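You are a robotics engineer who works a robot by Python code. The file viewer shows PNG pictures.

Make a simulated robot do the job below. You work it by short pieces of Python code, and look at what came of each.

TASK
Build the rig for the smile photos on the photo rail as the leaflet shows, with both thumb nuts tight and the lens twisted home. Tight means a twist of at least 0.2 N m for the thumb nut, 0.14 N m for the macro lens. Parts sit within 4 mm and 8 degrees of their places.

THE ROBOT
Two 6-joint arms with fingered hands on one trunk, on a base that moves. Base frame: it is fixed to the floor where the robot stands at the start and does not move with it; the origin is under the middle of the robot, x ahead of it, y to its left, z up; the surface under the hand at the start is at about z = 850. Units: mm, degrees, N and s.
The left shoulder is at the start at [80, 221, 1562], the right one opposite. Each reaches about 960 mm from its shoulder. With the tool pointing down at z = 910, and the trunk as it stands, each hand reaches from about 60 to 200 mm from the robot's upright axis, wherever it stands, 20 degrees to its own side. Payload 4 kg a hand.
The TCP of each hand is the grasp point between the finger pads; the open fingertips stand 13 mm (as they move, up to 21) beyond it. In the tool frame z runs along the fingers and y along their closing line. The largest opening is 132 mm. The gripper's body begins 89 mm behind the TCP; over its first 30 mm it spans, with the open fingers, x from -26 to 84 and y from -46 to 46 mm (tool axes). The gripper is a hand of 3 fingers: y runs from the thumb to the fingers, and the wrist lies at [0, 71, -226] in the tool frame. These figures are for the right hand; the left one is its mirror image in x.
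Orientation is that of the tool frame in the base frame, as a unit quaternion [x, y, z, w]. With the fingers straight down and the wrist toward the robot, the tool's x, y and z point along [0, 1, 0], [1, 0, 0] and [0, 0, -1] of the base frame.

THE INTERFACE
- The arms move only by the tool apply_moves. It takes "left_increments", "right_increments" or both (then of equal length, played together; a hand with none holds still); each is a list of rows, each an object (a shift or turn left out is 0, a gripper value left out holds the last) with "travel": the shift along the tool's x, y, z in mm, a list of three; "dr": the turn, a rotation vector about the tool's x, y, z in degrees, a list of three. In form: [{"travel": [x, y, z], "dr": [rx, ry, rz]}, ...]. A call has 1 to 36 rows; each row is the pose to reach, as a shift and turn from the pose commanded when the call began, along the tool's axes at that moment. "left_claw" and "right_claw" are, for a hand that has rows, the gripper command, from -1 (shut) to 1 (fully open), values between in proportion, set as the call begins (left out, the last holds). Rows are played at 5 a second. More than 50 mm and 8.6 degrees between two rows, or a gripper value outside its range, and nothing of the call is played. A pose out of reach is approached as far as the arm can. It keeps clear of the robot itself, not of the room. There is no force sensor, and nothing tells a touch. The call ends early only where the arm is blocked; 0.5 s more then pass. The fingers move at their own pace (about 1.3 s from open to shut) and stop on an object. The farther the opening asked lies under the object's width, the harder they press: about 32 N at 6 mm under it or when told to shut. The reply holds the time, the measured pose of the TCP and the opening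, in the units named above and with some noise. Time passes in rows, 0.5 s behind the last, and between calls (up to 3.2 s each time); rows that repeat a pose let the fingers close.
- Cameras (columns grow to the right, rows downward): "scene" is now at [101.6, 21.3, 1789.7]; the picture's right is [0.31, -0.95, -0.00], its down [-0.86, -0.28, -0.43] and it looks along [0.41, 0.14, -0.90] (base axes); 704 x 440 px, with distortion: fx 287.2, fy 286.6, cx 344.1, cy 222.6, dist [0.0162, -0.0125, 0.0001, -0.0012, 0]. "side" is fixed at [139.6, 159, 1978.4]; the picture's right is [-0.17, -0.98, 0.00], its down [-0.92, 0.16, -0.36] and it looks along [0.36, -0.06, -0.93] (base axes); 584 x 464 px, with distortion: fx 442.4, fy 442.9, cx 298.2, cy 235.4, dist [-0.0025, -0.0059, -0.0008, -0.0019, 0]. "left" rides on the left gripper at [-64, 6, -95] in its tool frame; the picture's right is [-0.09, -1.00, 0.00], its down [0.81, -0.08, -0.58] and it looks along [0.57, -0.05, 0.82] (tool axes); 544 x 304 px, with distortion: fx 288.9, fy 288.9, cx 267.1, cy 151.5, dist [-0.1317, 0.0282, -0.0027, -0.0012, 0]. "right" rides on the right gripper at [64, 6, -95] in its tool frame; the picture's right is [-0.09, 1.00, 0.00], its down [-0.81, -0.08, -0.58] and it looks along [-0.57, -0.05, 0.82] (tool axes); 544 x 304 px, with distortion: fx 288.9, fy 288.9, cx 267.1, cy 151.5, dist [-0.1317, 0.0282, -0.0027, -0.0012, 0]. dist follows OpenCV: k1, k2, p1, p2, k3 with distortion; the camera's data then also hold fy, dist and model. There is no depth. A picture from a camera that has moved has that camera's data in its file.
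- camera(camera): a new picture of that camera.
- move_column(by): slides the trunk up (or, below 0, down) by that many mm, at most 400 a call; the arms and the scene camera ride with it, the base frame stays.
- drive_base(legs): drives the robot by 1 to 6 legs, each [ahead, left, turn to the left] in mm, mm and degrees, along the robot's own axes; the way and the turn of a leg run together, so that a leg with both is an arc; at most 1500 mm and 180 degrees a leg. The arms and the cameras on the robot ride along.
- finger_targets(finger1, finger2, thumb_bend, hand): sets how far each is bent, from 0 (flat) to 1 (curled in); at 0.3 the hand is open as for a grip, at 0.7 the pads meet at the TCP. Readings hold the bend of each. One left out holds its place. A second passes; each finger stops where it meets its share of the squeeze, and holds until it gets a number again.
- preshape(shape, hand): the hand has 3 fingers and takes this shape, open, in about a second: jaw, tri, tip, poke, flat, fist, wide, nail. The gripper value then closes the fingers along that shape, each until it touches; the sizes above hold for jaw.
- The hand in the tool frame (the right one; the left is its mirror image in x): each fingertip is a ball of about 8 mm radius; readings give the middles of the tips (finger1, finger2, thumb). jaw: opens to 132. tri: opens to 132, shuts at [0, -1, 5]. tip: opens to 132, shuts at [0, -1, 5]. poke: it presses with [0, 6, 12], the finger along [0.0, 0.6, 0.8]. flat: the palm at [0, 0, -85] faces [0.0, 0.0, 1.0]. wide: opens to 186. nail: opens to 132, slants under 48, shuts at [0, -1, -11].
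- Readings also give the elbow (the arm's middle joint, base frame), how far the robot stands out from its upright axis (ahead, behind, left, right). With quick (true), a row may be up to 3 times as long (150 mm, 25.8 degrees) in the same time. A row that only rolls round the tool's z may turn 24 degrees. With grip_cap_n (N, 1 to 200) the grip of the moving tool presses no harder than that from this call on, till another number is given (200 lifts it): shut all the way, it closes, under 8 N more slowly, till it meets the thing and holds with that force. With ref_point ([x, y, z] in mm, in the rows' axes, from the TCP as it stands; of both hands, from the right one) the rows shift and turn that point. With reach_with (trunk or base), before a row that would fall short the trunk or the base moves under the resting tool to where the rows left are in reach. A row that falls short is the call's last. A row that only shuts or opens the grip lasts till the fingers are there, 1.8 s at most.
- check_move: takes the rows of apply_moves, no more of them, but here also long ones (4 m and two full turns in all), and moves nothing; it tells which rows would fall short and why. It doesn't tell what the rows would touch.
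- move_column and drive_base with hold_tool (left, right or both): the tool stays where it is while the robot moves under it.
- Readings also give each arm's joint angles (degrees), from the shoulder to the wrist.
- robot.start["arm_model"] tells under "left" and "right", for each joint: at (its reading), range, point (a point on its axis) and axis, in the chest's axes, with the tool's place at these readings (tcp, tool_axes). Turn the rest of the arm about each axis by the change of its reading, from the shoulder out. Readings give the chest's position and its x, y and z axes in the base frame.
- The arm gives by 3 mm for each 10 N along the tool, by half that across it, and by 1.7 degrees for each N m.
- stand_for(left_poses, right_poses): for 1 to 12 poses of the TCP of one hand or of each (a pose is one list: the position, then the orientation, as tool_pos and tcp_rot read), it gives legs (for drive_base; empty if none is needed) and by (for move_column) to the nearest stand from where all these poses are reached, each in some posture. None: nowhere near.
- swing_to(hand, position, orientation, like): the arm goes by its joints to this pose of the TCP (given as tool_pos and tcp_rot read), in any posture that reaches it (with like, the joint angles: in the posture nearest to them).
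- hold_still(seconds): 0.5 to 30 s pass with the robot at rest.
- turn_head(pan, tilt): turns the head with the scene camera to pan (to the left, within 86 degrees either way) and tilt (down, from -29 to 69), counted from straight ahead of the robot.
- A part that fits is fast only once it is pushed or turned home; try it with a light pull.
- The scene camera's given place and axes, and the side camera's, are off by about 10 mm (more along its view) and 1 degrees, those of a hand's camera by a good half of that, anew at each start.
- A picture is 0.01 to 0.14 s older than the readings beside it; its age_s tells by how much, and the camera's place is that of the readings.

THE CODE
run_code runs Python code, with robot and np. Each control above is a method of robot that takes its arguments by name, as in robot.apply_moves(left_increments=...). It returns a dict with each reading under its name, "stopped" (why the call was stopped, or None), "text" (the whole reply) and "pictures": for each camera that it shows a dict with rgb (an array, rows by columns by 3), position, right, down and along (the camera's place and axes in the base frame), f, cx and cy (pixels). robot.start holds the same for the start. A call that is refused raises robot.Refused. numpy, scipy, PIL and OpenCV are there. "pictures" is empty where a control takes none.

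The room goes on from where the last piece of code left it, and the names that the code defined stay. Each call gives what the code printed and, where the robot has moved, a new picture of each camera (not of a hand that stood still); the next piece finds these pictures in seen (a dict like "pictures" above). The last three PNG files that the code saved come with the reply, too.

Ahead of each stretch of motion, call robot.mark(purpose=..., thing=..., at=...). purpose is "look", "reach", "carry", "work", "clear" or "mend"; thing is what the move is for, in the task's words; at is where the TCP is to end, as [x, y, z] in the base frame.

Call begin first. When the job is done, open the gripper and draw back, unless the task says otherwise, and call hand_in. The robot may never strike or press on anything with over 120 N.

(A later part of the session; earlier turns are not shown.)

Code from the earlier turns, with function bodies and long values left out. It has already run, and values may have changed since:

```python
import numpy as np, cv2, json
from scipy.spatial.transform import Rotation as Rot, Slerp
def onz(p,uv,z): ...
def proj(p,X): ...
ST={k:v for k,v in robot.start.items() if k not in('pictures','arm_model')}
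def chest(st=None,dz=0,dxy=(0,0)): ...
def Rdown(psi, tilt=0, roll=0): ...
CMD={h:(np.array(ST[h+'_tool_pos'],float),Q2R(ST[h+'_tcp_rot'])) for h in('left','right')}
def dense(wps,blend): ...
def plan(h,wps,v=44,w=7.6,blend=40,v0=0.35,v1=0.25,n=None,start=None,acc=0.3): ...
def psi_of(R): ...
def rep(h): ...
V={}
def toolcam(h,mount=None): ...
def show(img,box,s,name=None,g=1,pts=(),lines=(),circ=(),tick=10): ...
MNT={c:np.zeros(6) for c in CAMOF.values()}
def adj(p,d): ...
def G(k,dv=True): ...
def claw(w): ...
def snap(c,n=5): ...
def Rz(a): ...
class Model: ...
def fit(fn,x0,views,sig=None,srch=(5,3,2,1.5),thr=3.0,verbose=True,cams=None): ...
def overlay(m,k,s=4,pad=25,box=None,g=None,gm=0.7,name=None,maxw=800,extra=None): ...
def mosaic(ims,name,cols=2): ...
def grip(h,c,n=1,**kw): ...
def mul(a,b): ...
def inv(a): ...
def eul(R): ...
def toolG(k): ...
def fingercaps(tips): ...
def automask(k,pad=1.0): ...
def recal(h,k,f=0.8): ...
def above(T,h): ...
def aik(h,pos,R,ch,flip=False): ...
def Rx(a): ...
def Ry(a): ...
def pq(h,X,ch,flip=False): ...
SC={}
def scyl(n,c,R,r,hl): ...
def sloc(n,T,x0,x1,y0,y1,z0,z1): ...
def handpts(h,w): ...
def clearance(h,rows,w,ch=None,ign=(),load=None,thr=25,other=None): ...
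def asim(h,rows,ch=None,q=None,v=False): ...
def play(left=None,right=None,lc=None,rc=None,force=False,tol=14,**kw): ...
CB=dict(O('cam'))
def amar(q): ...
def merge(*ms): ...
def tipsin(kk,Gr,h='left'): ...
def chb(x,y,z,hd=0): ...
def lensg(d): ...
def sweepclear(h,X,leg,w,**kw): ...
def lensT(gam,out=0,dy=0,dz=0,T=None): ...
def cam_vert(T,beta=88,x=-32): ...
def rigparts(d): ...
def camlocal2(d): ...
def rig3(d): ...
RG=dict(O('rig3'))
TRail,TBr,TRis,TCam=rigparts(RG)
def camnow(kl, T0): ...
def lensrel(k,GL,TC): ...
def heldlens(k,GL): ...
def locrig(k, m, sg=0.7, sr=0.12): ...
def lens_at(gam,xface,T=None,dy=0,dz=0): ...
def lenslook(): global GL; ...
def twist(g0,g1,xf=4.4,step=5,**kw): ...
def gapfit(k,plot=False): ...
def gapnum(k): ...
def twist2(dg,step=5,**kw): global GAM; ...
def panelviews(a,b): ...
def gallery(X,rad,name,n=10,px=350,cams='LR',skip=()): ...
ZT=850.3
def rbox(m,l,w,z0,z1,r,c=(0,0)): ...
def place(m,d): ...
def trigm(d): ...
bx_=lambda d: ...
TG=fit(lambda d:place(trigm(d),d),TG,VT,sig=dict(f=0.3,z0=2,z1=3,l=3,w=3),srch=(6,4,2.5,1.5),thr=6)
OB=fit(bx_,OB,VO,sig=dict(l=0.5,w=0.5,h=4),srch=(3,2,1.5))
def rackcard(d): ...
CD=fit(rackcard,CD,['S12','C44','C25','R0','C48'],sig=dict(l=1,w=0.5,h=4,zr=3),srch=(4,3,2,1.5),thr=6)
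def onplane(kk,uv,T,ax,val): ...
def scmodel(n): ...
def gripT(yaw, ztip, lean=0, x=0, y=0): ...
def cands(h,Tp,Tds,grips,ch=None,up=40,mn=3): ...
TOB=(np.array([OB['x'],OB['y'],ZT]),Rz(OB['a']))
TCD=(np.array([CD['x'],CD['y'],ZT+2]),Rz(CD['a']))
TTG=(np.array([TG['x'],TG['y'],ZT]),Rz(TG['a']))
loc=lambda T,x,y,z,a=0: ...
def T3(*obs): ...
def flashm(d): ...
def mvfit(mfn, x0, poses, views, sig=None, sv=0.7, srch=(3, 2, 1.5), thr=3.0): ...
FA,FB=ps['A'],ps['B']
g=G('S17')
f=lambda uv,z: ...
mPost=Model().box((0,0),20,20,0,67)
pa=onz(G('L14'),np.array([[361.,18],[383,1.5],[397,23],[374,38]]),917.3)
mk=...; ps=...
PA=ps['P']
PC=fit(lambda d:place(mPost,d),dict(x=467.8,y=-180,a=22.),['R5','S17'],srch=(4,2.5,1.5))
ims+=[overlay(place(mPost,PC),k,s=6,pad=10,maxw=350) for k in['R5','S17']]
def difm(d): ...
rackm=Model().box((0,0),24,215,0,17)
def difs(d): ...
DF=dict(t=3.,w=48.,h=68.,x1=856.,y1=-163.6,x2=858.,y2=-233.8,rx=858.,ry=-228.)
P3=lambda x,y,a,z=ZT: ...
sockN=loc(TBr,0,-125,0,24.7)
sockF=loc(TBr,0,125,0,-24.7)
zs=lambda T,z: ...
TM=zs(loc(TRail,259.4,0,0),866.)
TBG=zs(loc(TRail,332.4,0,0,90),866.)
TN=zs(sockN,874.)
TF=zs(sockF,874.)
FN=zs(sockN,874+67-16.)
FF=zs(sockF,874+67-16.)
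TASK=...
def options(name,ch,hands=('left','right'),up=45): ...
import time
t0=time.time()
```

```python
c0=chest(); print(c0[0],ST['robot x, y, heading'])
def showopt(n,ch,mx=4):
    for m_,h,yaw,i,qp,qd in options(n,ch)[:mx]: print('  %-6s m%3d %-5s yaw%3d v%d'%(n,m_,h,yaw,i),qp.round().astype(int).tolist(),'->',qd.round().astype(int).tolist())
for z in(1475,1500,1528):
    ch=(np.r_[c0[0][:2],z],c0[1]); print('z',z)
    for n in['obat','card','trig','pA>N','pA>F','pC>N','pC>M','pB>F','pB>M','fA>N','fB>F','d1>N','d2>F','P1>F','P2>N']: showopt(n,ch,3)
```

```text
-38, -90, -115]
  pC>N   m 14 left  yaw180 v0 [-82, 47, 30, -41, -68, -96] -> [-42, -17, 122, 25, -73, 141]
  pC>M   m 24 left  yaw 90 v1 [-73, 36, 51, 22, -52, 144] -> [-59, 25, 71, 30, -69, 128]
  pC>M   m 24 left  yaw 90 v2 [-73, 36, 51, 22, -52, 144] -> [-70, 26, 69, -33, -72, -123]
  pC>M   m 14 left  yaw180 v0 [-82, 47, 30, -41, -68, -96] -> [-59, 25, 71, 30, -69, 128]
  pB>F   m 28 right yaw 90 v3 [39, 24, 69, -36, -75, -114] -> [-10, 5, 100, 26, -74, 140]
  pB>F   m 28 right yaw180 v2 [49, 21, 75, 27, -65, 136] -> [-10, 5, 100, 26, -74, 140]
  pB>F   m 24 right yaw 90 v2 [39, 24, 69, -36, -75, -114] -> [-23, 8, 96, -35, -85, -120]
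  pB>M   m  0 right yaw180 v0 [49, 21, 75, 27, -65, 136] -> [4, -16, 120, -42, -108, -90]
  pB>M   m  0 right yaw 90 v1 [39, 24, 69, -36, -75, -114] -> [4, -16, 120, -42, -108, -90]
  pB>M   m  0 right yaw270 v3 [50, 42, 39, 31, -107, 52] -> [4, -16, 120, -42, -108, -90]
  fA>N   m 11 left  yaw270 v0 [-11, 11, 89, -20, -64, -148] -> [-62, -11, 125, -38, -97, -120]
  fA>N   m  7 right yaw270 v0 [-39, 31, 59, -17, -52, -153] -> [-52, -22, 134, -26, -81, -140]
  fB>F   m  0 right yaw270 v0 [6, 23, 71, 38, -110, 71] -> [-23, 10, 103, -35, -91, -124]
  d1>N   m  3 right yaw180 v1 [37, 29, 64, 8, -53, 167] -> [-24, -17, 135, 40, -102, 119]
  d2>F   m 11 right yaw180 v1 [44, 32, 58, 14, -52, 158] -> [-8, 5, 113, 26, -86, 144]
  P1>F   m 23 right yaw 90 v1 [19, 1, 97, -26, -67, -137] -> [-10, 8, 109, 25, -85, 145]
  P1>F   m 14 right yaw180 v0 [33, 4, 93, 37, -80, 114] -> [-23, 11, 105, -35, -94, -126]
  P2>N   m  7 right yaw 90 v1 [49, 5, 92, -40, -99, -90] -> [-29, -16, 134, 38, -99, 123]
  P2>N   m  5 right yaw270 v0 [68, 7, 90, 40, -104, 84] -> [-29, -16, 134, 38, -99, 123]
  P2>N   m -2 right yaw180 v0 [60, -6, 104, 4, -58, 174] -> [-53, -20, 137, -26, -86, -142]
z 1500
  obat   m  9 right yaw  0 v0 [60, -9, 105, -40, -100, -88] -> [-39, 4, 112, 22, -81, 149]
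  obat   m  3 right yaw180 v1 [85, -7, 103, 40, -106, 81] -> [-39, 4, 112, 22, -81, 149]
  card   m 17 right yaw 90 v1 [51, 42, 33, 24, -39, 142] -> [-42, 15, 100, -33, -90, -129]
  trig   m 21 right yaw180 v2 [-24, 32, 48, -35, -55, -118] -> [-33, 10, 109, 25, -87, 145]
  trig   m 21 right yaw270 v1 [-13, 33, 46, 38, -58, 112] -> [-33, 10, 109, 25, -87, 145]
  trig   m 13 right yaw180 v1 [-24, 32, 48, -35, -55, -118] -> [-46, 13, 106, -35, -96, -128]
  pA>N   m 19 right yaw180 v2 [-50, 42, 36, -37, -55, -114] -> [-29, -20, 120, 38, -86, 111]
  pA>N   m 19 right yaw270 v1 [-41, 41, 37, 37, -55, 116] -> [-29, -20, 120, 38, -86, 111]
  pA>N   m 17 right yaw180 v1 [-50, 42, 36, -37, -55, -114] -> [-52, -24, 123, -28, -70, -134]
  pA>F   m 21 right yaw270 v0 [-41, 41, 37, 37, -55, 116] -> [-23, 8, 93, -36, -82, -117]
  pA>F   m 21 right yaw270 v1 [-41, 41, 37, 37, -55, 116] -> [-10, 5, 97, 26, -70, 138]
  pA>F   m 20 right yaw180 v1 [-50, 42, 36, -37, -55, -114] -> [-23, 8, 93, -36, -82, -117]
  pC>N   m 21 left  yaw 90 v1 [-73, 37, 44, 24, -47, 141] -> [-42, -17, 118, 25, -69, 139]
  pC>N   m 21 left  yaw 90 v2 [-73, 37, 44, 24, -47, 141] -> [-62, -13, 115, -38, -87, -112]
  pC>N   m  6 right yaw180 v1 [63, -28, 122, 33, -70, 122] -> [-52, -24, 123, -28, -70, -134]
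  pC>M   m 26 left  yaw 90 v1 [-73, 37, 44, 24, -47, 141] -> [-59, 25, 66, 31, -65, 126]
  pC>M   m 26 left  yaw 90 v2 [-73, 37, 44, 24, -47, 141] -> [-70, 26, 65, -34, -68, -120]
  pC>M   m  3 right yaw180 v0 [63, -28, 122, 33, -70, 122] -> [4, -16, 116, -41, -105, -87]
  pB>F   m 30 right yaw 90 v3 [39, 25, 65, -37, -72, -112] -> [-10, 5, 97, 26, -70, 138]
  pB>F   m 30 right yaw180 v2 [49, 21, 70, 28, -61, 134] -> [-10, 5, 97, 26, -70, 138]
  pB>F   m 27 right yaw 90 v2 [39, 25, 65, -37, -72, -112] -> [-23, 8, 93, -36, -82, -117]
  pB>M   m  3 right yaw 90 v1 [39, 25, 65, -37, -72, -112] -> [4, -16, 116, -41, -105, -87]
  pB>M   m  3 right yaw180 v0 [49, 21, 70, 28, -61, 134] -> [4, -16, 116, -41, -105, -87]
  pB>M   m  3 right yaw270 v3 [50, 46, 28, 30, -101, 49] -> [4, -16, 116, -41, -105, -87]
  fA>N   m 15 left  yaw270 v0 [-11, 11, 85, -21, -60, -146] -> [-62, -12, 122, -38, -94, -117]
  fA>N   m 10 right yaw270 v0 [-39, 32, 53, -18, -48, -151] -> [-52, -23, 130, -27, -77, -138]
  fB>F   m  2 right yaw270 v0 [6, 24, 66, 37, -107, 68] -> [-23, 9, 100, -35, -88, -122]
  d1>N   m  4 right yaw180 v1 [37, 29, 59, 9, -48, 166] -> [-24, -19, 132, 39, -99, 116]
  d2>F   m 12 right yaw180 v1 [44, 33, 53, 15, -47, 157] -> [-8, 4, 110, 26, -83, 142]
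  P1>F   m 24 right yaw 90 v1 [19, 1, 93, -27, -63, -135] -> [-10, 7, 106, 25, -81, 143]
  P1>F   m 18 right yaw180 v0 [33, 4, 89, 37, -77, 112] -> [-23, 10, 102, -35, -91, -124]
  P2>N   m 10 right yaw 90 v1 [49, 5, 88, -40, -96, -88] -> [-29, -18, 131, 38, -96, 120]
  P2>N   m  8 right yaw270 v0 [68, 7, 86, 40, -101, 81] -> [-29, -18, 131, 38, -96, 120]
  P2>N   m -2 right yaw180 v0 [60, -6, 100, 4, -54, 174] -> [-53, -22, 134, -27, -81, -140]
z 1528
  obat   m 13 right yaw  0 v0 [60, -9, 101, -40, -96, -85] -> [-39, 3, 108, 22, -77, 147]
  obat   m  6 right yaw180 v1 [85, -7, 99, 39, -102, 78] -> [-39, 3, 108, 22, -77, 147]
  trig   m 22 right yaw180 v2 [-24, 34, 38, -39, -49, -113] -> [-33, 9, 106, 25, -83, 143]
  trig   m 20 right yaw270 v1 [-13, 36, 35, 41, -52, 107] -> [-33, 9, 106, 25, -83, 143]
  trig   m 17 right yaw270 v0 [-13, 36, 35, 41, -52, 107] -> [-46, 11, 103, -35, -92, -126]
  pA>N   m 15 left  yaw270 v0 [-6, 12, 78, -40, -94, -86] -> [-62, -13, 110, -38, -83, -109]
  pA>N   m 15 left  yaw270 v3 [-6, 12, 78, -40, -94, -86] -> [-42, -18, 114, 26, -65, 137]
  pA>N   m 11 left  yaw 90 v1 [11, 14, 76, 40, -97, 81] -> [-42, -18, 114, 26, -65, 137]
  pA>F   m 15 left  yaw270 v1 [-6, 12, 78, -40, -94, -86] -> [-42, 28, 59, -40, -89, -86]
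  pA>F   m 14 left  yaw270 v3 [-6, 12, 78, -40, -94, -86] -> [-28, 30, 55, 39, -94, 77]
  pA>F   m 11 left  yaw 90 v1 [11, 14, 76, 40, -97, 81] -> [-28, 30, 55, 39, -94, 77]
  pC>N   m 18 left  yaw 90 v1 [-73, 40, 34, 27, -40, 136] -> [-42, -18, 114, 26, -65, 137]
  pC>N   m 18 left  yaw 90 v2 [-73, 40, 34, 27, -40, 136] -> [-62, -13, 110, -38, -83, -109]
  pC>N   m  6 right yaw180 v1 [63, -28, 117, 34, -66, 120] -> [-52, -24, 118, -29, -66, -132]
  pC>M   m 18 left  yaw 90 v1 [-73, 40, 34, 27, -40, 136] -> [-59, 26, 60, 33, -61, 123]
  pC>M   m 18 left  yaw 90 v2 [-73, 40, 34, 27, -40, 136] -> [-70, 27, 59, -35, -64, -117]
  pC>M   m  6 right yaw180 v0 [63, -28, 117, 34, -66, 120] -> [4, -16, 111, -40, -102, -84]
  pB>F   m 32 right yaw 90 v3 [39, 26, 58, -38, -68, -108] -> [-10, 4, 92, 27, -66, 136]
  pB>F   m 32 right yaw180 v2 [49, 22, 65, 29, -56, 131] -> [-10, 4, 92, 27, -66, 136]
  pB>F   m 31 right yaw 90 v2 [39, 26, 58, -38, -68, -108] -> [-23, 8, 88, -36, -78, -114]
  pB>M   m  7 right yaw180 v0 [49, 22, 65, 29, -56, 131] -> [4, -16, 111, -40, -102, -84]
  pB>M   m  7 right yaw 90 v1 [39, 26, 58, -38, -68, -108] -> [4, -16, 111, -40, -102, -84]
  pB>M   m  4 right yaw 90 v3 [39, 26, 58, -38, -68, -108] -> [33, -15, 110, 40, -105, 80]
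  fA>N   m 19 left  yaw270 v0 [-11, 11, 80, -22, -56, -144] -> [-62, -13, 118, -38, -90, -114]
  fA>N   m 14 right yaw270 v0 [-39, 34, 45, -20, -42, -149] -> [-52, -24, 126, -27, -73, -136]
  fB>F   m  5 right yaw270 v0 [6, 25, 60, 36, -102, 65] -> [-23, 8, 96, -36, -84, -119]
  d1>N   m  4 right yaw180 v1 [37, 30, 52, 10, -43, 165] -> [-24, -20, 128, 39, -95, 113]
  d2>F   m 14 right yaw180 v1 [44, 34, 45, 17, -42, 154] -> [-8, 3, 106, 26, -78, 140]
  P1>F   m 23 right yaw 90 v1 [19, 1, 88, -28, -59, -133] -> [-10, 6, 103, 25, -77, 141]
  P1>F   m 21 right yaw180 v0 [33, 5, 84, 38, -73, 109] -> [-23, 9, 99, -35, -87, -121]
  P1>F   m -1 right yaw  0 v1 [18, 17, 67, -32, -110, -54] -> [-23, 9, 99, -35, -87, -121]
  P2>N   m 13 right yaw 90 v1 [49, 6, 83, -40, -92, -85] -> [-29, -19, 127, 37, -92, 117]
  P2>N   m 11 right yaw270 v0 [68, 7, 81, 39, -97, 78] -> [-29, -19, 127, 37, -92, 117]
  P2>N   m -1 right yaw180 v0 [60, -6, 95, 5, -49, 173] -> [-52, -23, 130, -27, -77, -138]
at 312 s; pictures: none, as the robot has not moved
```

```python
scyl('lens',TCam[0]+TCam[1]@[58,0,53.6],TCam[1]@Ry(90),33,49)
sloc('flashA',P3(**FA),-24,29,-27,27,0,69.5); sloc('flashB',P3(**FB),-24,29,-27,27,0,69.5)
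sloc('postA',P3(**PA),-10,10,-10,10,0,67); sloc('postC',P3(**PC),-10,10,-10,10,0,67)
sloc('trigger',TTG,-16.5,16.5,-16.5,16.5,0,31); sloc('obat',TOB,-18,18,-10,10,0,51)
sloc('stage',P3(745.5,151,2),-30,30,-29,29,0,31); sloc('ljaw',P3(735,55,165),-24,33,-35,35,0,40); sloc('hinge',P3(770,46.6,165),-9,9,-9,9,0,60)
sloc('ujaw',P3(592,-190,-10),-45,35,-35,35,0,43); sloc('P1',P3(674,-54.6,62),-16,16,-11,11,0,36)
sloc('rack',P3(858,-228,3),-12,12,-108,108,0,20); sloc('dif1',P3(856,-160,3),-2,2,-24,24,0,71); sloc('dif2',P3(859,-230,3),-2,2,-24,24,0,71); sloc('card',TCD,-19,19,-2,2,0,45)
sloc('bgrack',P3(889,26,3),-14,14,-81,81,0,20); sloc('bg',P3(888,27,3),-2,2,-70,70,0,157)
SC['counter']=(SC['counter'][0],SC['counter'][1]+[0,4,0],*SC['counter'][2:])
print(TCD,CD,OB,TG)
def flight(h,pts,psi,start=None,v=44,w=17,blend=45,v0=0.4,v1=0.25,acc=0.3,span=(0.08,0.9),tilt=None):
    # tool-down transfer: the TCP follows the blended points, the heading runs from the present one to psi (not wrapped)
    A=start or CMD[h]; I_=np.eye(3); D=np.array([p for p,_ in dense([(A[0],I_)]+[(p,I_) for p in pts],blend)])
    s=np.r_[0,np.cumsum(np.linalg.norm(np.diff(D,axis=0),axis=1))]; u=np.linspace(0,1,400); D=np.array([np.interp(u*s[-1],s,D[:,j]) for j in range(3)]).T
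    p0,p1=psi; t=np.clip((u-span[0])/(span[1]-span[0]),0,1); t=0.6*t+0.4*t*t*(3-2*t); ps=p0+(p1-p0)*t
    E0=Rot.from_matrix(Rdown(p0).T@A[1]).as_rotvec(); E1=np.zeros(3) if tilt is None else Rot.from_matrix(Rdown(p1).T@tilt).as_rotvec()
    c=np.r_[0,np.cumsum(np.maximum(np.linalg.norm(np.diff(D,axis=0),axis=1)/v,np.abs(np.diff(ps))/w)+1e-9)]
    prof=lambda n:np.minimum(1,np.minimum(v0+acc*np.arange(n),v1+acc*(n-1-np.arange(n)))); m=1
    while prof(m).sum()<c[-1]: m+=1
    x=np.cumsum(prof(m)); x*=c[-1]/x[-1]; rows=[]
    for xx in x:
        tt=np.interp(xx,c,t); rows.append((np.array([np.interp(xx,c,D[:,j]) for j in range(3)]),Rdown(p0+(p1-p0)*tt)@Rot.from_rotvec(E0+(E1-E0)*tt).as_matrix()))
    return rows
X0=CMD['right']; ex=TCam[1][:,0]
X1=(X0[0]-X0[1][:,2]*70+ex*12,X0[1]); print(X1[0])
Gob=gripT(0,44); Xg=mul(TOB,Gob); Xh=above(Xg,65); print(Xg[0],psi_of(Xg[1]))
X2=(np.array([500,120,1060.]),Rdown(160)); X3=(np.array([490,-200,1020.]),Rdown(75))
rowsR=plan('right',[X1,X2,X3,Xh],blend=[30,80,60],v0=0.25,acc=0.2)
asim('right',rowsR); clearance('right',rowsR,82,other=([CMD['left']],68),thr=30)
clearance('right',[Xh,Xg],58,thr=30)
```

```text
(array([ 862.9 , -302.02,  852.3 ]), array([[-0.05, -1.  ,  0.  ],
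       [ 1.  , -0.05,  0.  ],
       [ 0.  ,  0.  ,  1.  ]])) {'x': np.float64(862.9031596695006), 'y': np.float64(-302.02363492523534), 'a': np.float64(93.12078269943876), 'l': np.float64(37.5057477598211), 'w': np.float64(3.225989446618726), 'h': np.float64(44.486771771476405), 'zr': np.float64(16.701025262481068)} {'x': np.float64(467.83887403676647), 'y': np.float64(-315.42834733690114), 'a': np.float64(52.212680717284556), 'l': np.float64(36.00804279180334), 'w': np.float64(20.017687002472094), 'h': np.float64(50.6800715730023)} {'x': np.float64(632.8057978927261), 'y': np.float64(363.1726884116257), 'a': np.float64(6.4188807254793865), 'l': np.float64(33.288089002287485), 'w': np.float64(33.15851127681457), 'z0': np.float64(9.960172055193055), 'z1': np.float64(30.490853074221757), 'f': np.float64(17.90224148418952)}
[ 444.94  298.75 1034.  ]
[ 467.84 -315.43  898.8 ] 52.212680717284556
  right 26 rows, min margin 5 at 19, max dq 8, end [  60.   -9.  111.  -41. -104.  -92.]
  right clear: lens 8 (tip@0), hump 15 (fing@0), shoe 18 (fing@0), cam 21 (fing@0), ring 24 (fing@0), ARM 38 (fing/tip@0)
  right clear: counter 9 (fing@1), obat 11 (tip@1)
at 312 s; pictures: none, as the robot has not moved
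```

```python
robot.mark(purpose='clear',thing='macro lens',at=X1[0].round().tolist())
grip('right',claw(84),grip_cap_n=200)
kl=snap('L'); print(ST['left_gripper_width']); rep('left')
TC1,mm=camnow(kl,TCam)
overlay(mm,kl,s=3,maxw=1500,name='a.png');
```

```text
t 313.0
 right pos [423.2 276.1 976.9] err [-1.2  -0.16  1.32] rot err [ 0.05  0.1  -0.17] psi -166.3 w 82.8 q [ -38.   18.   80.  -26. -102. -143.]
  tips [[12.6, 50.4, 5.0], [-11.7, 49.3, 5.3], [0.2, -51.2, 3.5]] [0.45, 0.45, 0.45]
L39 tool [351.41 348.39 968.12] -cmd [ 0.26 -1.09  0.15] [-0.05 -0.43 -0.26]
68.1
 left pos [351.5 348.4 967.9] err [ 0.34 -1.09 -0.07] rot err [-0.01 -0.49 -0.15] psi -85.3 w 68.1 q [  14.    5.   73.   41. -103. -121.]
x=0.53(0.31) y=0.01(0.32) z=0.71(0.29) rx=0.07(0.27) ry=0.61(0.31) rz=0.31(0.11) vx=0.15(0.14) vy=0.45(0.13) vz=-0.08(0.17) vrx=-0.16(0.04) vry=0.01(0.11) vrz=-0.06(0.05) | n {'L39': (498, 512)} med 0.20
  camera on rail [-126.49    0.38  918.4 ] [ 0.44  0.51 -0.71]
at 313 s; pictures: scene, right, left, side, a.png
```

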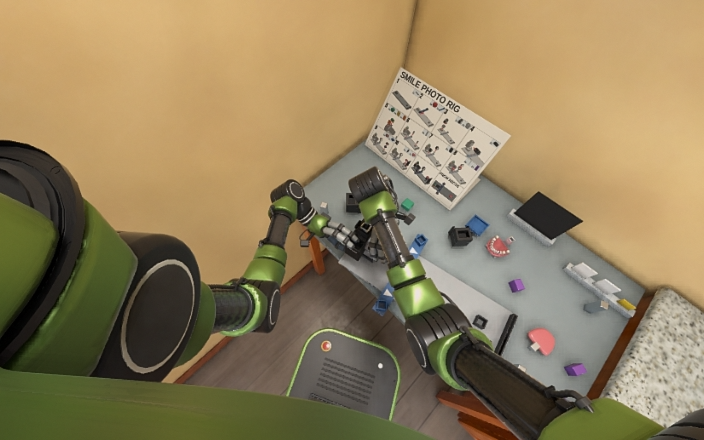

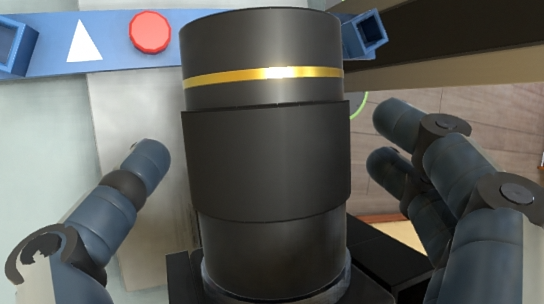

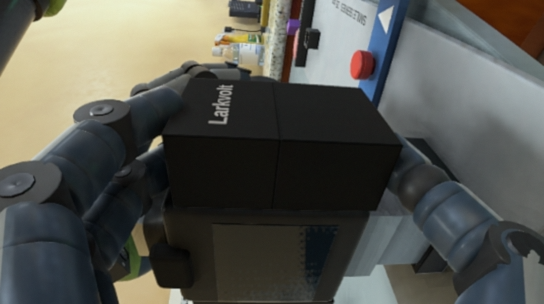

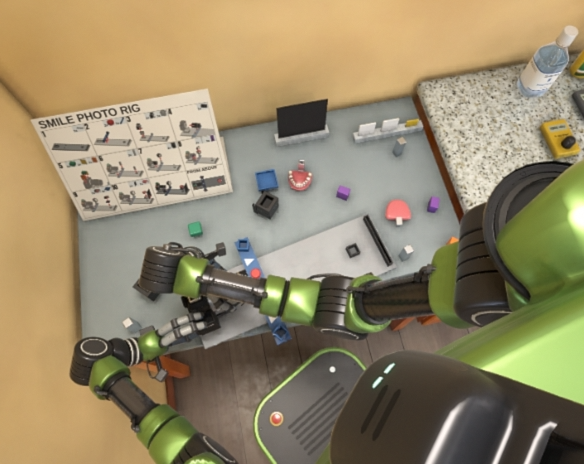

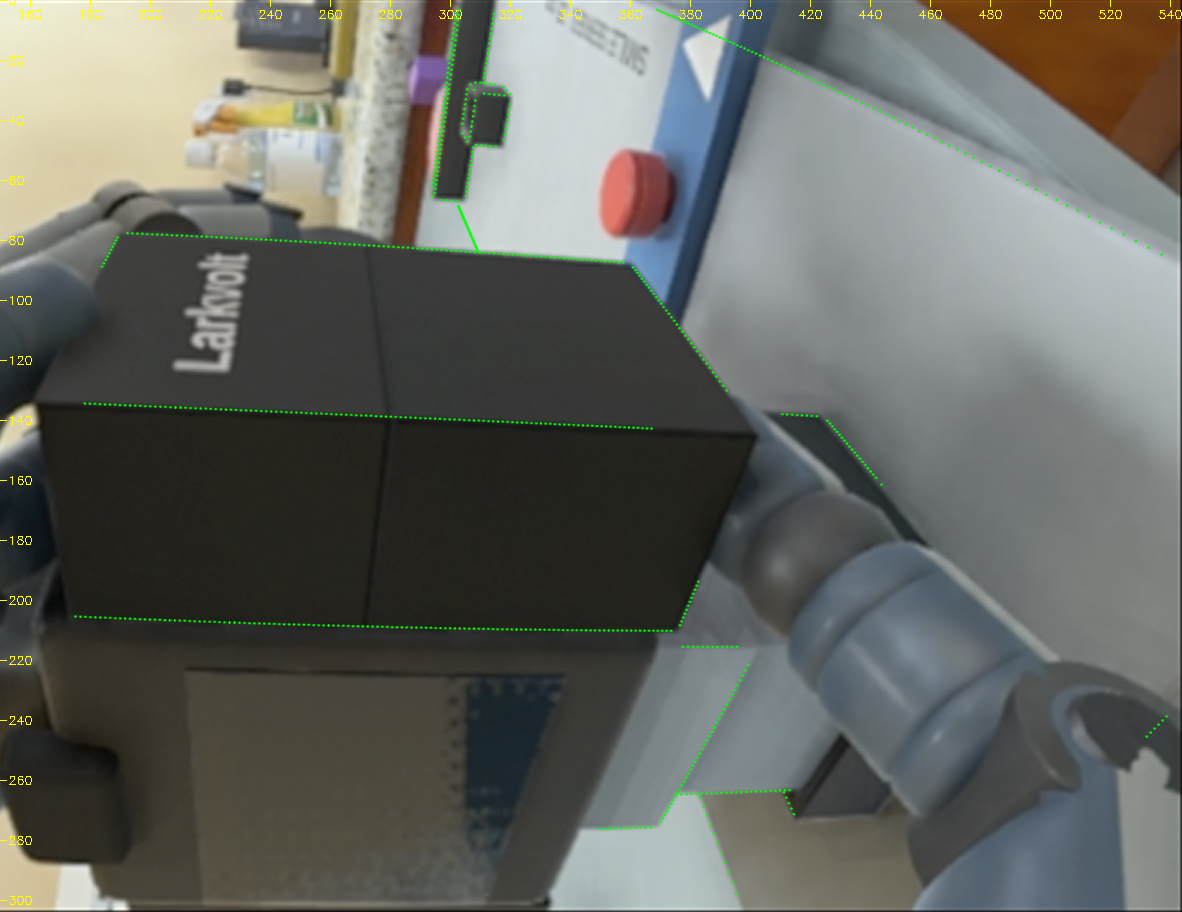

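```python
robot.mark(purpose='reach',thing='orange battery',at=Xg[0].round().tolist())
XL=(CMD['left'][0]+[0,0,-0.7],CMD['left'][1])
play(left=[XL],right=rowsR,lc=claw(80))
kl=snap('L'); kr=snap('R')
TC1,mm=camnow(kl,TCam)
mOB=Model().box((0,0),36,20,0,50.7)
automask(kr)
d=fit(lambda d:place(mOB,d),dict(x=OB['x'],y=OB['y'],a=OB['a']),[kr],srch=(8,5,3,1.5))
mosaic([overlay(mm,kl,s=3,maxw=900),overlay(place(mOB,d),kr,s=6,maxw=800)],'a.png');
```

```text
t 319.4
 left pos [352.5 347.9 969. ] err [ 1.34 -1.59  1.73] rot err [ 0.21 -0.3  -0.3 ] psi -81.4 w 79.3 q [  14.    5.   73.   41. -103. -120.]
 right pos [ 469.9 -316.7  962.9] err [ 2.06 -1.27 -0.9 ] rot err [0.18 0.18 0.23] psi 52.4 w 83.2 q [  61.   -9.  111.  -41. -104.  -93.]
L40 tool [352.29 347.85 968.92] -cmd [ 1.13 -1.64  1.65] [ 0.18 -0.29 -0.32]
R91 tool [ 469.17 -316.96  962.74] -cmd [ 1.33 -1.53 -1.06] [0.24 0.16 0.24]
x=0.85(0.24) y=-0.04(0.26) z=0.16(0.28) rx=0.07(0.22) ry=-0.04(0.26) rz=0.08(0.10) vx=0.17(0.14) vy=0.04(0.15) vz=0.44(0.18) vrx=-0.13(0.04) vry=-0.05(0.11) vrz=-0.13(0.05) | n {'L40': (515, 532)} med 0.17
  camera on rail [-126.37    0.68  917.84] [ 0.21  0.35 -0.08]
x=466.70(0.10) y=-313.81(0.11) a=55.32(0.60) | n {'R91': (100, 100)} med 0.26
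at 319 s; pictures: scene, right, left, side, a.png
```

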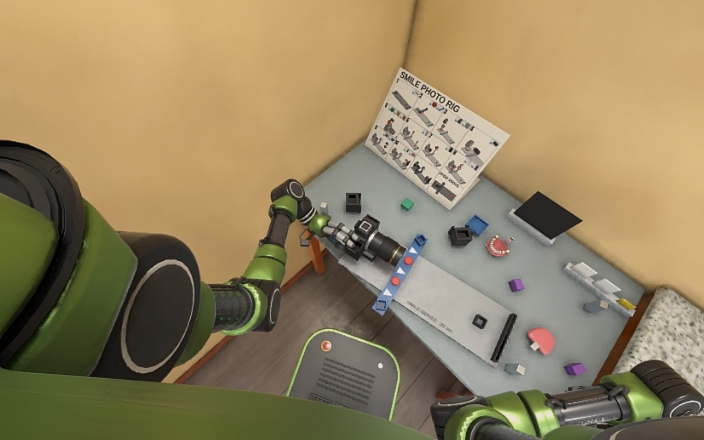

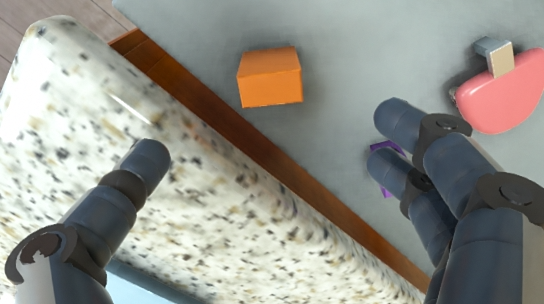

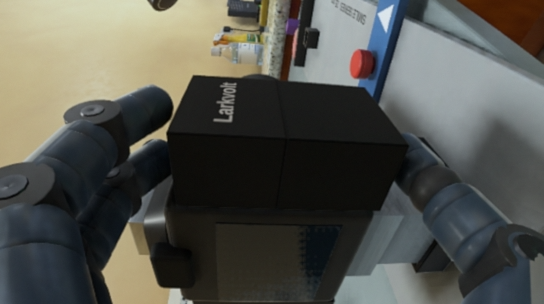

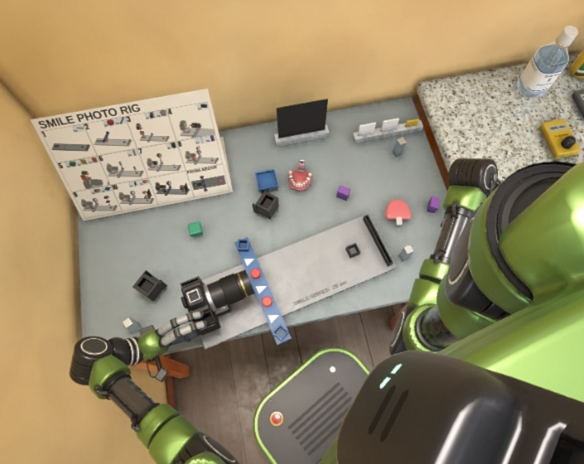

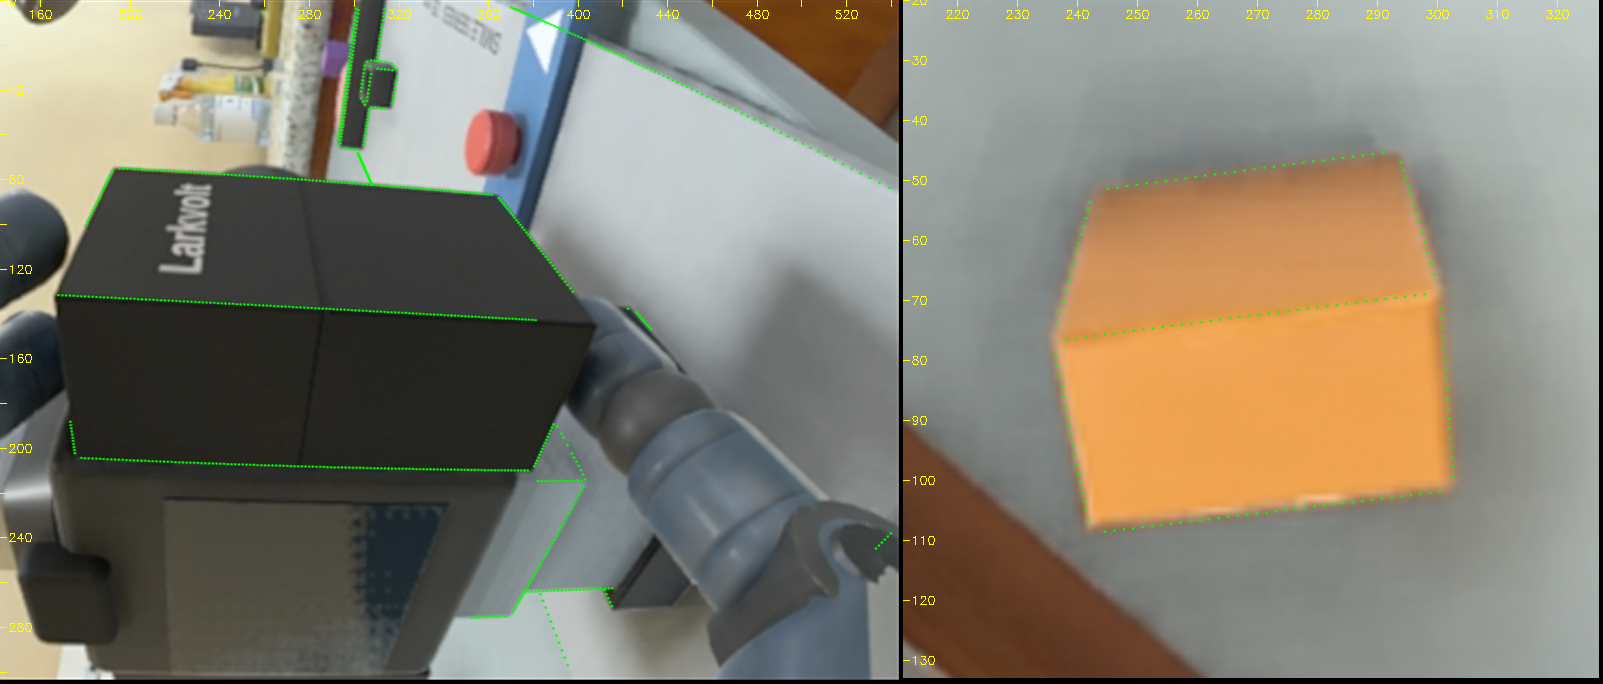

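```python
ks=snap('S',9); kc=snap('C',9)
g=G(kr)
for z in(900,910,918): print(z,onz(g,np.array([[100.,42],[200,117],[300,192],[400,267]]),z).round(1)[:,:2].tolist())
d=fit(lambda d:place(Model().box((0,0),d['l'],d['w'],0,d['h']),d),dict(**d,z=ZT,l=36.,w=20.,h=50.7),[kr],srch=(2,1.5),sig=dict(z=1,l=.2,w=.2,h=.7))
OB2=d; TOB=P3(d['x'],d['y'],d['a']); sloc('obat',TOB,-18,18,-10,10,0,51)
print(SC['counter'])
c_=SC['counter']; print([ (c_[1]+c_[2]@[x,500,0]).round(1) for x in(-300,-250,-200)])
Gob=gripT(0,43); Xg=mul(TOB,Gob)
for w in(48,52,56): clearance('right',[Xg],w,thr=30)
XL0=CMD['left']; zl=XL0[1][:,2]
XL1=(XL0[0]-zl*42+[0,0,0],XL0[1])
XL2=(np.array([325,440,1005.]),Rdown(284)@Rx(-45))
print(XL2[1].round(2),pq('left',XL2,chest()))
```

```text
900 [[382.9, -363.4], [451.4, -357.7], [540.8, -351.0], [687.7, -340.8]]
910 [[385.2, -357.5], [449.3, -352.2], [532.9, -345.9], [670.4, -336.4]]
918 [[387.0, -352.8], [447.6, -347.8], [526.6, -341.8], [656.6, -332.8]]
x=466.75(0.22) y=-313.88(0.20) a=55.13(0.56) z=849.97(0.79) l=36.05(0.16) w=19.82(0.16) h=50.44(0.47) | n {'R91': (99, 99)} med 0.14
('b', array([ 690., -861.,  461.]), array([[ 1.  , -0.05,  0.  ],
       [ 0.05,  1.  ,  0.  ],
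       [ 0.  ,  0.  ,  1.  ]]), array([310., 500., 461.]))
[array([ 365.1, -376.8,  461. ]), array([ 415. , -374.3,  461. ]), array([ 465. , -371.8,  461. ])]
  right clear: obat 6 (tip@0), counter 10 (fing@0)
  right clear: obat 8 (tip@0), counter 9 (fing@0)
  right clear: counter 9 (fing@0), obat 10 (tip@0)
[[ 0.97  0.17  0.17]
 [ 0.24 -0.69 -0.69]
 [ 0.    0.71 -0.71]] [12, 2, 105, 4, -108, -117] m6
at 319 s; pictures: none, as the robot has not moved
```

```python
Tc=(np.array([449,-360.,0]),Rz(4.2))
sloc('counter',Tc,-85,520,-900,-12,0,921); sloc('slab',Tc,-85,520,-20,0,893,909); scyl('nose',Tc[0]+Tc[1]@[220,-12,909],Tc[1]@Ry(90),12,305)
for w in(46,50,56):
    for yaw in(0,180):
        Xg_=mul(TOB,gripT(yaw,43)); print(w,yaw,end=''); clearance('right',[Xg_],w,thr=30)
P_,r_,nm=handpts('right',50); Pw=P_@Xg[1].T+Xg[0]
for a,b,c in zip(Pw,r_,nm):
    if a[1]<-330 and a[2]<990: print(a.round(),round(b,1),c)
ims=[]
for k in ['R91','L40']:
    g=G(k); L=[]
    for y,z in((0,901),(-12,921),(-12,882)):
        pts=np.array([Tc[0]+Tc[1]@[x,y,z] for x in np.linspace(-80,500,30)]); uv=proj(g,pts); L+=[(a,b) for a,b in zip(uv[:-1],uv[1:])]
    ims.append(show(V[k]['rgb'],(0,0,544,304) if k=='R91' else (230,0,330,100),2 if k=='R91' else 6,lines=L))
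mosaic(ims,'a.png')
```

```text
46 0  right clear: nose 0 (tip@0), slab 1 (tip@0), obat 5 (tip@0), counter 10 (fing@0)
46 180  right clear: nose -7 (tip@0), slab -5 (tip@0), counter 3 (fing@0), obat 5 (tip@0)
50 0  right clear: nose -0 (tip@0), slab 1 (tip@0), obat 7 (tip@0), counter 10 (fing@0)
50 180  right clear: nose -7 (tip@0), slab -6 (tip@0), counter 2 (fing@0), obat 7 (tip@0)
56 0  right clear: nose -1 (tip@0), slab 0 (tip@0), counter 9 (fing@0), obat 10 (tip@0)
56 180  right clear: nose -8 (tip@0), slab -7 (tip@0), counter 2 (fing@0), obat 10 (tip@0)
[ 447. -342.  894.] 8.0 tip
[ 446. -344.  898.] 8.5 tip
[ 445. -346.  903.] 9.0 tip
[ 443. -348.  907.] 9.5 tip
[ 442. -350.  912.] 10.0 tip
[ 441. -351.  916.] 10.5 tip
[ 441. -351.  916.] 10.5 fing
[ 440. -352.  921.] 10.9 fing
[ 440. -352.  927.] 11.3 fing
[ 440. -353.  932.] 11.8 fing
[ 439. -353.  937.] 12.2 fing
[ 439. -354.  943.] 12.6 fing
[ 438. -355.  948.] 13.0 fing
[ 438. -355.  948.] 13.0 fing
[ 440. -353.  953.] 13.0 fing
[ 441. -351.  958.] 13.0 fing
[ 443. -349.  963.] 13.0 fing
[ 444. -347.  968.] 13.0 fing
[ 445. -345.  973.] 13.0 fing
[ 447. -343.  978.] 13.0 fing
[ 448. -341.  983.] 13.0 fing
[ 450. -338.  988.] 13.0 fing
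at 319 s; pictures: a.png
```

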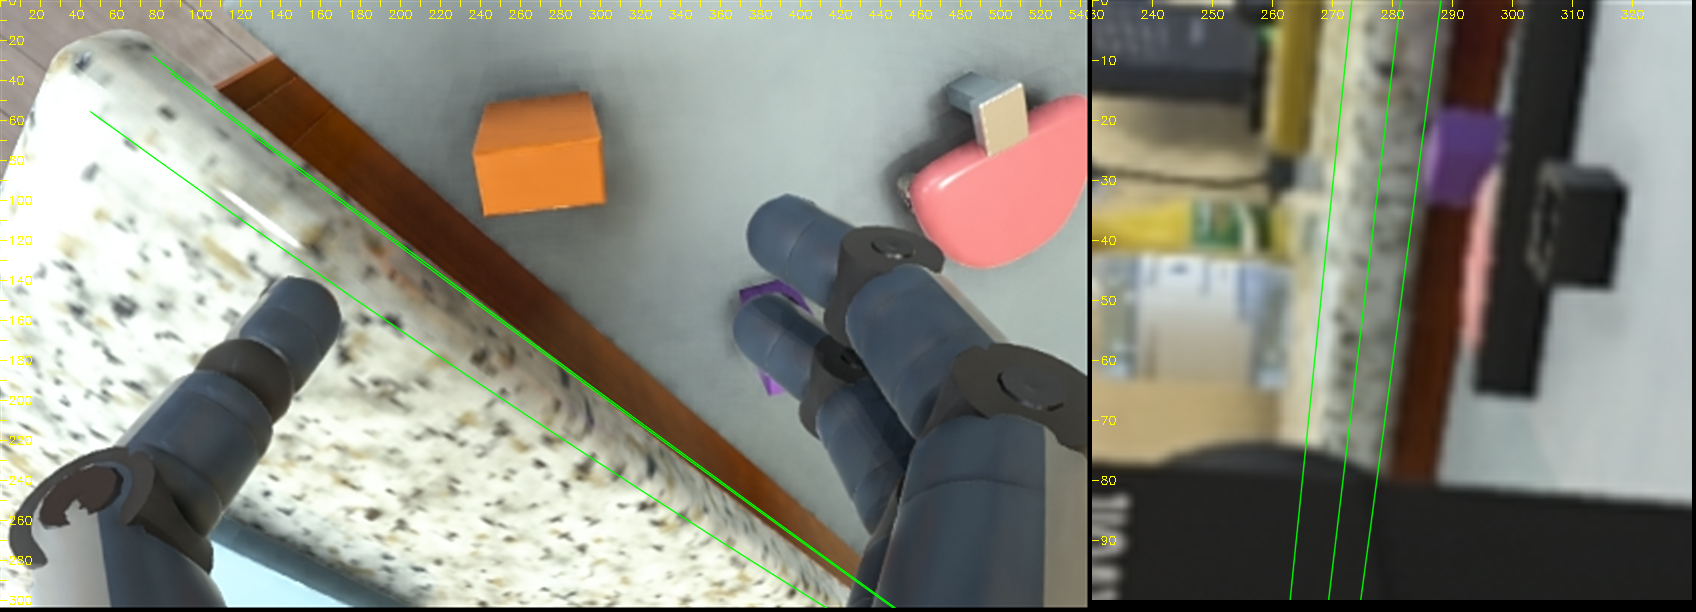

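```python
print(CB)
sloc('cam',TCam,-42.8,3.9,-67.3,47.2,10,87.3); sloc('shoulder',TCam,-42.8,3.9,-36,36.6,80,91.5); sloc('hump',TCam,-42.8,3.9,-19,19,80,105); sloc('eye',TCam,-52,-42,-16,16,78,100)
TSb=loc(TCam,-19.4,-51.5,52,0)
for lean in(0,8,14,20):
    Gt=gripT(0,45.5,lean); Xg=mul(TOB,Gt); Xd=mul(TSb,Gt)
    print('lean',lean,pq('right',Xg,chest()),pq('right',above(Xg,60),chest()),pq('right',Xd,chest()),pq('right',above(Xd,60),chest()))
    clearance('right',[Xg],46,thr=12); clearance('right',[Xd],36,thr=12)
```

```text
{'x': np.float64(522.4277877258286), 'y': np.float64(586.3738868130353), 'a': np.float64(258.2246283693012), 'qw': np.float64(40.012705678565915), 'qh': np.float64(10.129015010186603), 'xf': np.float64(3.9421481292834226), 'xb': np.float64(-42.751860714117306), 'b0': np.float64(-66.64348503894841), 'b1': np.float64(-36.49052936182409), 'bz0': 11.5, 'bz': np.float64(87.28287343757982), 'bli': np.float64(36.778519120671945), 'bwi': np.float64(20.716172492273067), 'cx': np.float64(-19.40485629241694), 'cl': np.float64(46.69400884340073), 'c0': 36.6, 'c1': 47.2, 'cz': 87, 'cli': np.float64(38.95381293786715), 'cwi': np.float64(4.421917423449149), 'hx': np.float64(-19.193295293229376), 'ho': np.float64(25.24566969692277), 'hi': np.float64(18.493327738778024), 'hz': np.float64(113.27303235092107), 'rx': np.float64(11.979495429460844), 'ro': np.float64(33.21822577156432), 'ri': np.float64(24.38840331417533), 'rz': np.float64(53.61702412089253)}
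lean 0 [60, -10, 102, -40, -95, -87] m20 [60, -10, 112, -41, -102, -94] m12 [-39, 3, 108, 22, -77, 147] m24 [-39, 6, 115, 22, -86, 151] m21
  right clear: nose 1 (tip@0), slab 3 (tip@0), obat 5 (tip@0), counter 11 (fing@0)
  right clear: shoulder -1 (tip@0), cam 2 (tip@0)
lean 8 [59, -15, 105, -41, -88, -81] m14 [59, -15, 116, -41, -96, -88] m14 [-35, 6, 104, 30, -81, 148] m24 [-35, 9, 111, 29, -90, 153] m19
  right clear: nose 3 (tip@0), slab 4 (tip@0), obat 5 (tip@0)
  right clear: shoulder -2 (tip@0), cam 0 (tip@0)
lean 14 [59, -18, 107, -42, -83, -76] m10 [59, -18, 118, -41, -90, -82] m10 [-33, 8, 101, 35, -84, 148] m23 [-33, 11, 108, 34, -92, 154] m18
  right clear: nose 4 (tip@0), obat 5 (tip@0), slab 5 (tip@0)
  right clear: shoulder -3 (tip@0), cam -1 (tip@0), hump 12 (tip@0)
lean 20 [58, -21, 109, -43, -77, -70] m7 [58, -22, 119, -42, -85, -77] m6 [-31, 10, 97, 40, -86, 149] m22 [-31, 12, 104, 39, -93, 155] m16
  right clear: obat 5 (tip@0), nose 5 (tip@0), slab 6 (tip@0)
  right clear: shoulder -3 (tip@0), cam -2 (tip@0), hump 11 (tip@0)
at 319 s; pictures: none, as the robot has not moved
```

```python
def viewat(h,X):
    p=adj(toolcam(h),MNT[h]); g=dict(p); g['position']=X[0]+X[1]@np.array(p['position'])
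    for a in('right','down','along'): g[a]=X[1]@np.array(p[a])
    return g
def fingerhit(h,X,w,P):
    g=viewat(h,X); o=X[1].T@(g['position']-X[0]); out=[]
    tips=[[12,w/2+8,5],[-12,w/2+8,5],[0,-w/2-9,4]]
    for p in P:
        d=X[1].T@(p-g['position']); L=np.linalg.norm(d); d/=L; best=99
        for a,b,ra,rb in fingercaps(tips):
            for t in np.linspace(0,1,7):
                c=a+(b-a)*t-o; al=d@c
                if 0<al<L: best=min(best,np.sqrt(max(0,c@c-al*al))-(ra+(rb-ra)*t))
        out.append(round(best))
    return out
Pv=np.array([loc(TCam,*p)[0] for p in((-19.4,-51.5,90),(-19.2,0,113),(-19.4,42,90))])
Gob=gripT(0,45.5,12); Xd=mul(TSb,Gob); Xc=mul(loc(TCam,-19.4,42,74,180),gripT(90,35)); Xt=mul(loc(TCam,-19.2,0,104,90),gripT(180,21))
ch2=(np.r_[chest()[0][:2],1500],chest()[1])
for p,psi,pit in [((325,440,1005),284,45),((325,450,1000),284,40),((335,460,1000),275,40),((345,470,1010),265,40),((330,470,990),270,35),((350,480,1000),260,35)]:
    X=(np.array(p,float),Rdown(psi)@Rx(-pit)); g=viewat('left',X)
    print(p,psi,pit,pq('left',X,chest()),pq('left',X,ch2),proj(g,Pv).round().tolist(),fingerhit('left',X,90,Pv))
    clearance('left',[X],90,thr=50,other=([Xd],50)); 
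    for Xo in(Xc,Xt): clearance('left',[X],90,thr=0,other=([Xo],40))
```

```text
(325, 440, 1005) 284 45 [12, 2, 105, 4, -108, -117] m6 [12, 3, 108, 5, -113, -117] m2 [[143.0, 75.0], [121.0, 159.0], [162.0, 192.0]] [2, -4, 1]
  left clear: ARM 0 (tip/fing@0), eye 39 (tip@0), hump 43 (tip@0), shoulder 43 (tip@0), cam 45 (tip@0)
  left clear: ARM 50 (tip/fing@0)
  left clear: ARM 39 (tip/tip@0)
(325, 450, 1000) 284 40 [11, 1, 105, 0, -107, -117] m8 [11, 2, 109, 0, -111, -117] m3 [[112.0, 72.0], [93.0, 160.0], [138.0, 192.0]] [5, -10, -7]
  left clear: ARM 9 (tip/tip@0), eye 40 (tip@0), shoulder 45 (tip@0), hump 46 (tip@0), cam 46 (tip@0)
  left clear: ARM 56 (tip/tip@0)
  left clear: ARM 47 (tip/tip@0)
(335, 460, 1000) 275 40 [10, 5, 101, 0, -106, -125] m9 [10, 6, 104, 0, -111, -125] m4 [[108.0, 80.0], [97.0, 169.0], [144.0, 203.0]] [3, -10, -3]
  left clear: ARM 16 (tip/tip@0), eye 43 (tip@0), hump 50 (tip@0)
  left clear: ARM 58 (tip/tip@0)
  left clear: ARM 52 (tip/tip@0)
(345, 470, 1010) 265 40 [9, 10, 97, 0, -107, -134] m8 [9, 11, 101, 0, -111, -134] m3 [[121.0, 91.0], [115.0, 175.0], [163.0, 209.0]] [-2, -5, 4]
  left clear: ARM 22 (tip/fing@0)
  left clear: ARM 61 (tip/fing@0)
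  left clear: ARM 57 (tip/tip@0)
(330, 470, 990) 270 35 [9, 5, 101, -4, -102, -130] m12 [9, 6, 105, -4, -107, -130] m8 [[75.0, 111.0], [72.0, 200.0], [125.0, 230.0]] [0, -11, -7]
  left clear: ARM 27 (tip/tip@0)
  left clear: ARM 72 (tip/tip@0)
  left clear: ARM 64 (tip/tip@0)
(350, 480, 1000) 260 35 [7, 10, 97, -4, -102, -138] m12 [7, 11, 100, -4, -107, -138] m8 [[86.0, 108.0], [88.0, 195.0], [143.0, 227.0]] [-1, -9, -2]
  left clear: ARM 32 (tip/tip@0), postA 50 (tip@0)
  left clear: ARM 69 (tip/tip@0)
  left clear: ARM 66 (tip/tip@0)
at 319 s; pictures: none, as the robot has not moved
```

```python
out=[]
for x in(320,345,370):
  for y in(470,495):
    for z in(990,1020,1050):
      for psi in(235,250,265,280):
        for pit in(10,25,40,55):
            X=(np.array([x,y,z],float),Rdown(psi)@Rx(-pit)); m_=min(amar(aik('left',*X,chest())),amar(aik('left',*X,ch2)))
            if m_<5: continue
            uv=proj(viewat('left',X),Pv)
            if not((uv[:,0]>25).all() and (uv[:,1]>25).all() and (uv[:,1]<285).all()): continue
            fh=fingerhit('left',X,40,Pv); out.append((min(fh),(x,y,z),psi,pit,round(m_),fh,uv.round().tolist()))
for o in sorted(out,key=lambda a:-a[0])[:12]: print(o)
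```

```text
(-4, (345, 470, 1050), 235, 25, 8, [-4, 5, 17], [[165.0, 171.0], [191.0, 242.0], [242.0, 258.0]])
(-5, (345, 495, 1050), 235, 25, 8, [-5, -1, 14], [[147.0, 176.0], [171.0, 242.0], [221.0, 257.0]])
(-5, (370, 495, 990), 265, 55, 6, [16, -1, -5], [[127.0, 42.0], [111.0, 119.0], [154.0, 163.0]])
(-6, (320, 470, 1050), 235, 25, 7, [-6, 11, 18], [[182.0, 197.0], [208.0, 266.0], [256.0, 278.0]])
(-6, (320, 470, 1050), 250, 25, 5, [-6, -2, 13], [[154.0, 161.0], [170.0, 233.0], [214.0, 251.0]])
(-6, (370, 470, 990), 265, 40, 8, [15, -4, -6], [[80.0, 59.0], [74.0, 156.0], [132.0, 197.0]])
(-6, (370, 470, 1020), 265, 25, 8, [15, -5, -6], [[73.0, 62.0], [78.0, 161.0], [136.0, 196.0]])
(-6, (370, 470, 1050), 250, 25, 6, [1, -6, 0], [[127.0, 99.0], [143.0, 179.0], [194.0, 206.0]])
(-7, (345, 470, 1050), 235, 10, 15, [-7, 1, 14], [[130.0, 189.0], [173.0, 257.0], [226.0, 262.0]])
(-7, (345, 495, 990), 265, 40, 8, [9, -7, -6], [[77.0, 90.0], [72.0, 173.0], [124.0, 207.0]])
(-7, (345, 495, 990), 280, 40, 7, [23, 6, -7], [[60.0, 27.0], [47.0, 117.0], [99.0, 157.0]])
(-7, (345, 495, 1020), 250, 25, 11, [-5, -7, -3], [[88.0, 151.0], [105.0, 230.0], [159.0, 250.0]])
at 319 s; pictures: none, as the robot has not moved
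```

```python
recal('right',kr); recal('left',kl)
Gob=gripT(0,45.5,12); Xg=mul(TOB,Gob)
rowsR=plan('right',[(Xg[0]+[-1,2,28],Xg[1]),Xg],v=22,w=5,blend=15,v0=0.4,v1=0.25)
XL0=CMD['left']; zl=XL0[1][:,2]
XL1=(XL0[0]-zl*42+[0,0,-1.5],XL0[1]); XL2=(np.array([372,480,1018.]),Rdown(268)@Rx(-28))
XLm=(np.array([350,425,992.]),Rdown(280)@Rx(-62))
rowsL=plan('left',[XL1,XLm,XL2],v=30,blend=[15,40],v0=0.3,acc=0.25)
asim('left',rowsL); clearance('left',rowsL,86,thr=35); asim('right',rowsR); clearance('right',rowsR,[70,56]+[46]*20,thr=15)
print([r[0].round() for r in rowsR])
```

```text
left 13 rows, min margin 8 at 6, max dq 6, end [   3.   10.  101.  -10. -103. -128.]
  left clear: shoulder 2 (tip@0), cam 3 (tip@0), hump 11 (tip@0), eye 13 (tip@0), shoe 18 (tip@0), riser 19 (tip@0), qr 23 (tip@0), wall 35 (wrist@2), clamp 35 (tip@0)
  right 6 rows, min margin 12 at 3, max dq 6, end [ 59. -17. 107. -41. -85. -78.]
  right clear: nose 4 (tip@5), slab 5 (tip@5), obat 5 (tip@5), counter 14 (fing@5)
[array([ 468., -316.,  958.]), array([ 467., -314.,  948.]), array([ 466., -312.,  935.]), array([ 465., -312.,  917.]), array([ 466., -313.,  905.]), array([ 466., -313.,  900.])]
at 319 s; pictures: none, as the robot has not moved
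```

```python
play(left=rowsL,right=rowsR,lc=claw(86),rc=claw(46))
kr=snap('R'); kl=snap('L'); automask(kr,0.3); automask(kl)
d=fit(lambda d:place(mOB,d),dict(x=OB2['x'],y=OB2['y'],a=OB2['a'],z=ZT),[kr],srch=(6,3,1.5),sig=dict(z=1))
Gr=mul(inv(toolG(kr)),P3(**d)); print(tipsin(kr,Gr,'right'))
overlay(place(mOB,d),kr,s=4,pad=60,maxw=1200,name='a.png');
```

```text
t 322.5
 left pos [ 372.5  480.1 1017.4] err [ 0.5  0.1 -0.6] rot err [-0.01  0.14  0.19] psi -91.7 w 84.3 q [   3.    9.  102.  -10. -104. -128.]
 right pos [ 466.1 -313.7  900.6] err [ 0.11 -0.35  0.4 ] rot err [-0.16  0.14 -0.02] psi 55.1 w 46.6 q [ 60. -17. 107. -41. -84. -78.]
R92 tool [ 465.52 -313.35  900.45] -cmd [-0.47 -0.01  0.25] [-0.18  0.13 -0.1 ]
L41 tool [ 372.22  480.   1017.58] -cmd [ 0.22  0.   -0.42] [-0.02  0.08  0.28]
x=467.14(0.14) y=-313.61(0.12) a=54.88(0.36) z=850.44(0.19) | n {'R92': (169, 169)} med 0.26
[[ 29.7  12.5  43.4]
 [ 29.7 -11.6  46.8]
 [-33.7   0.5  45.4]]
at 323 s; pictures: scene, right, left, side, a.png
```

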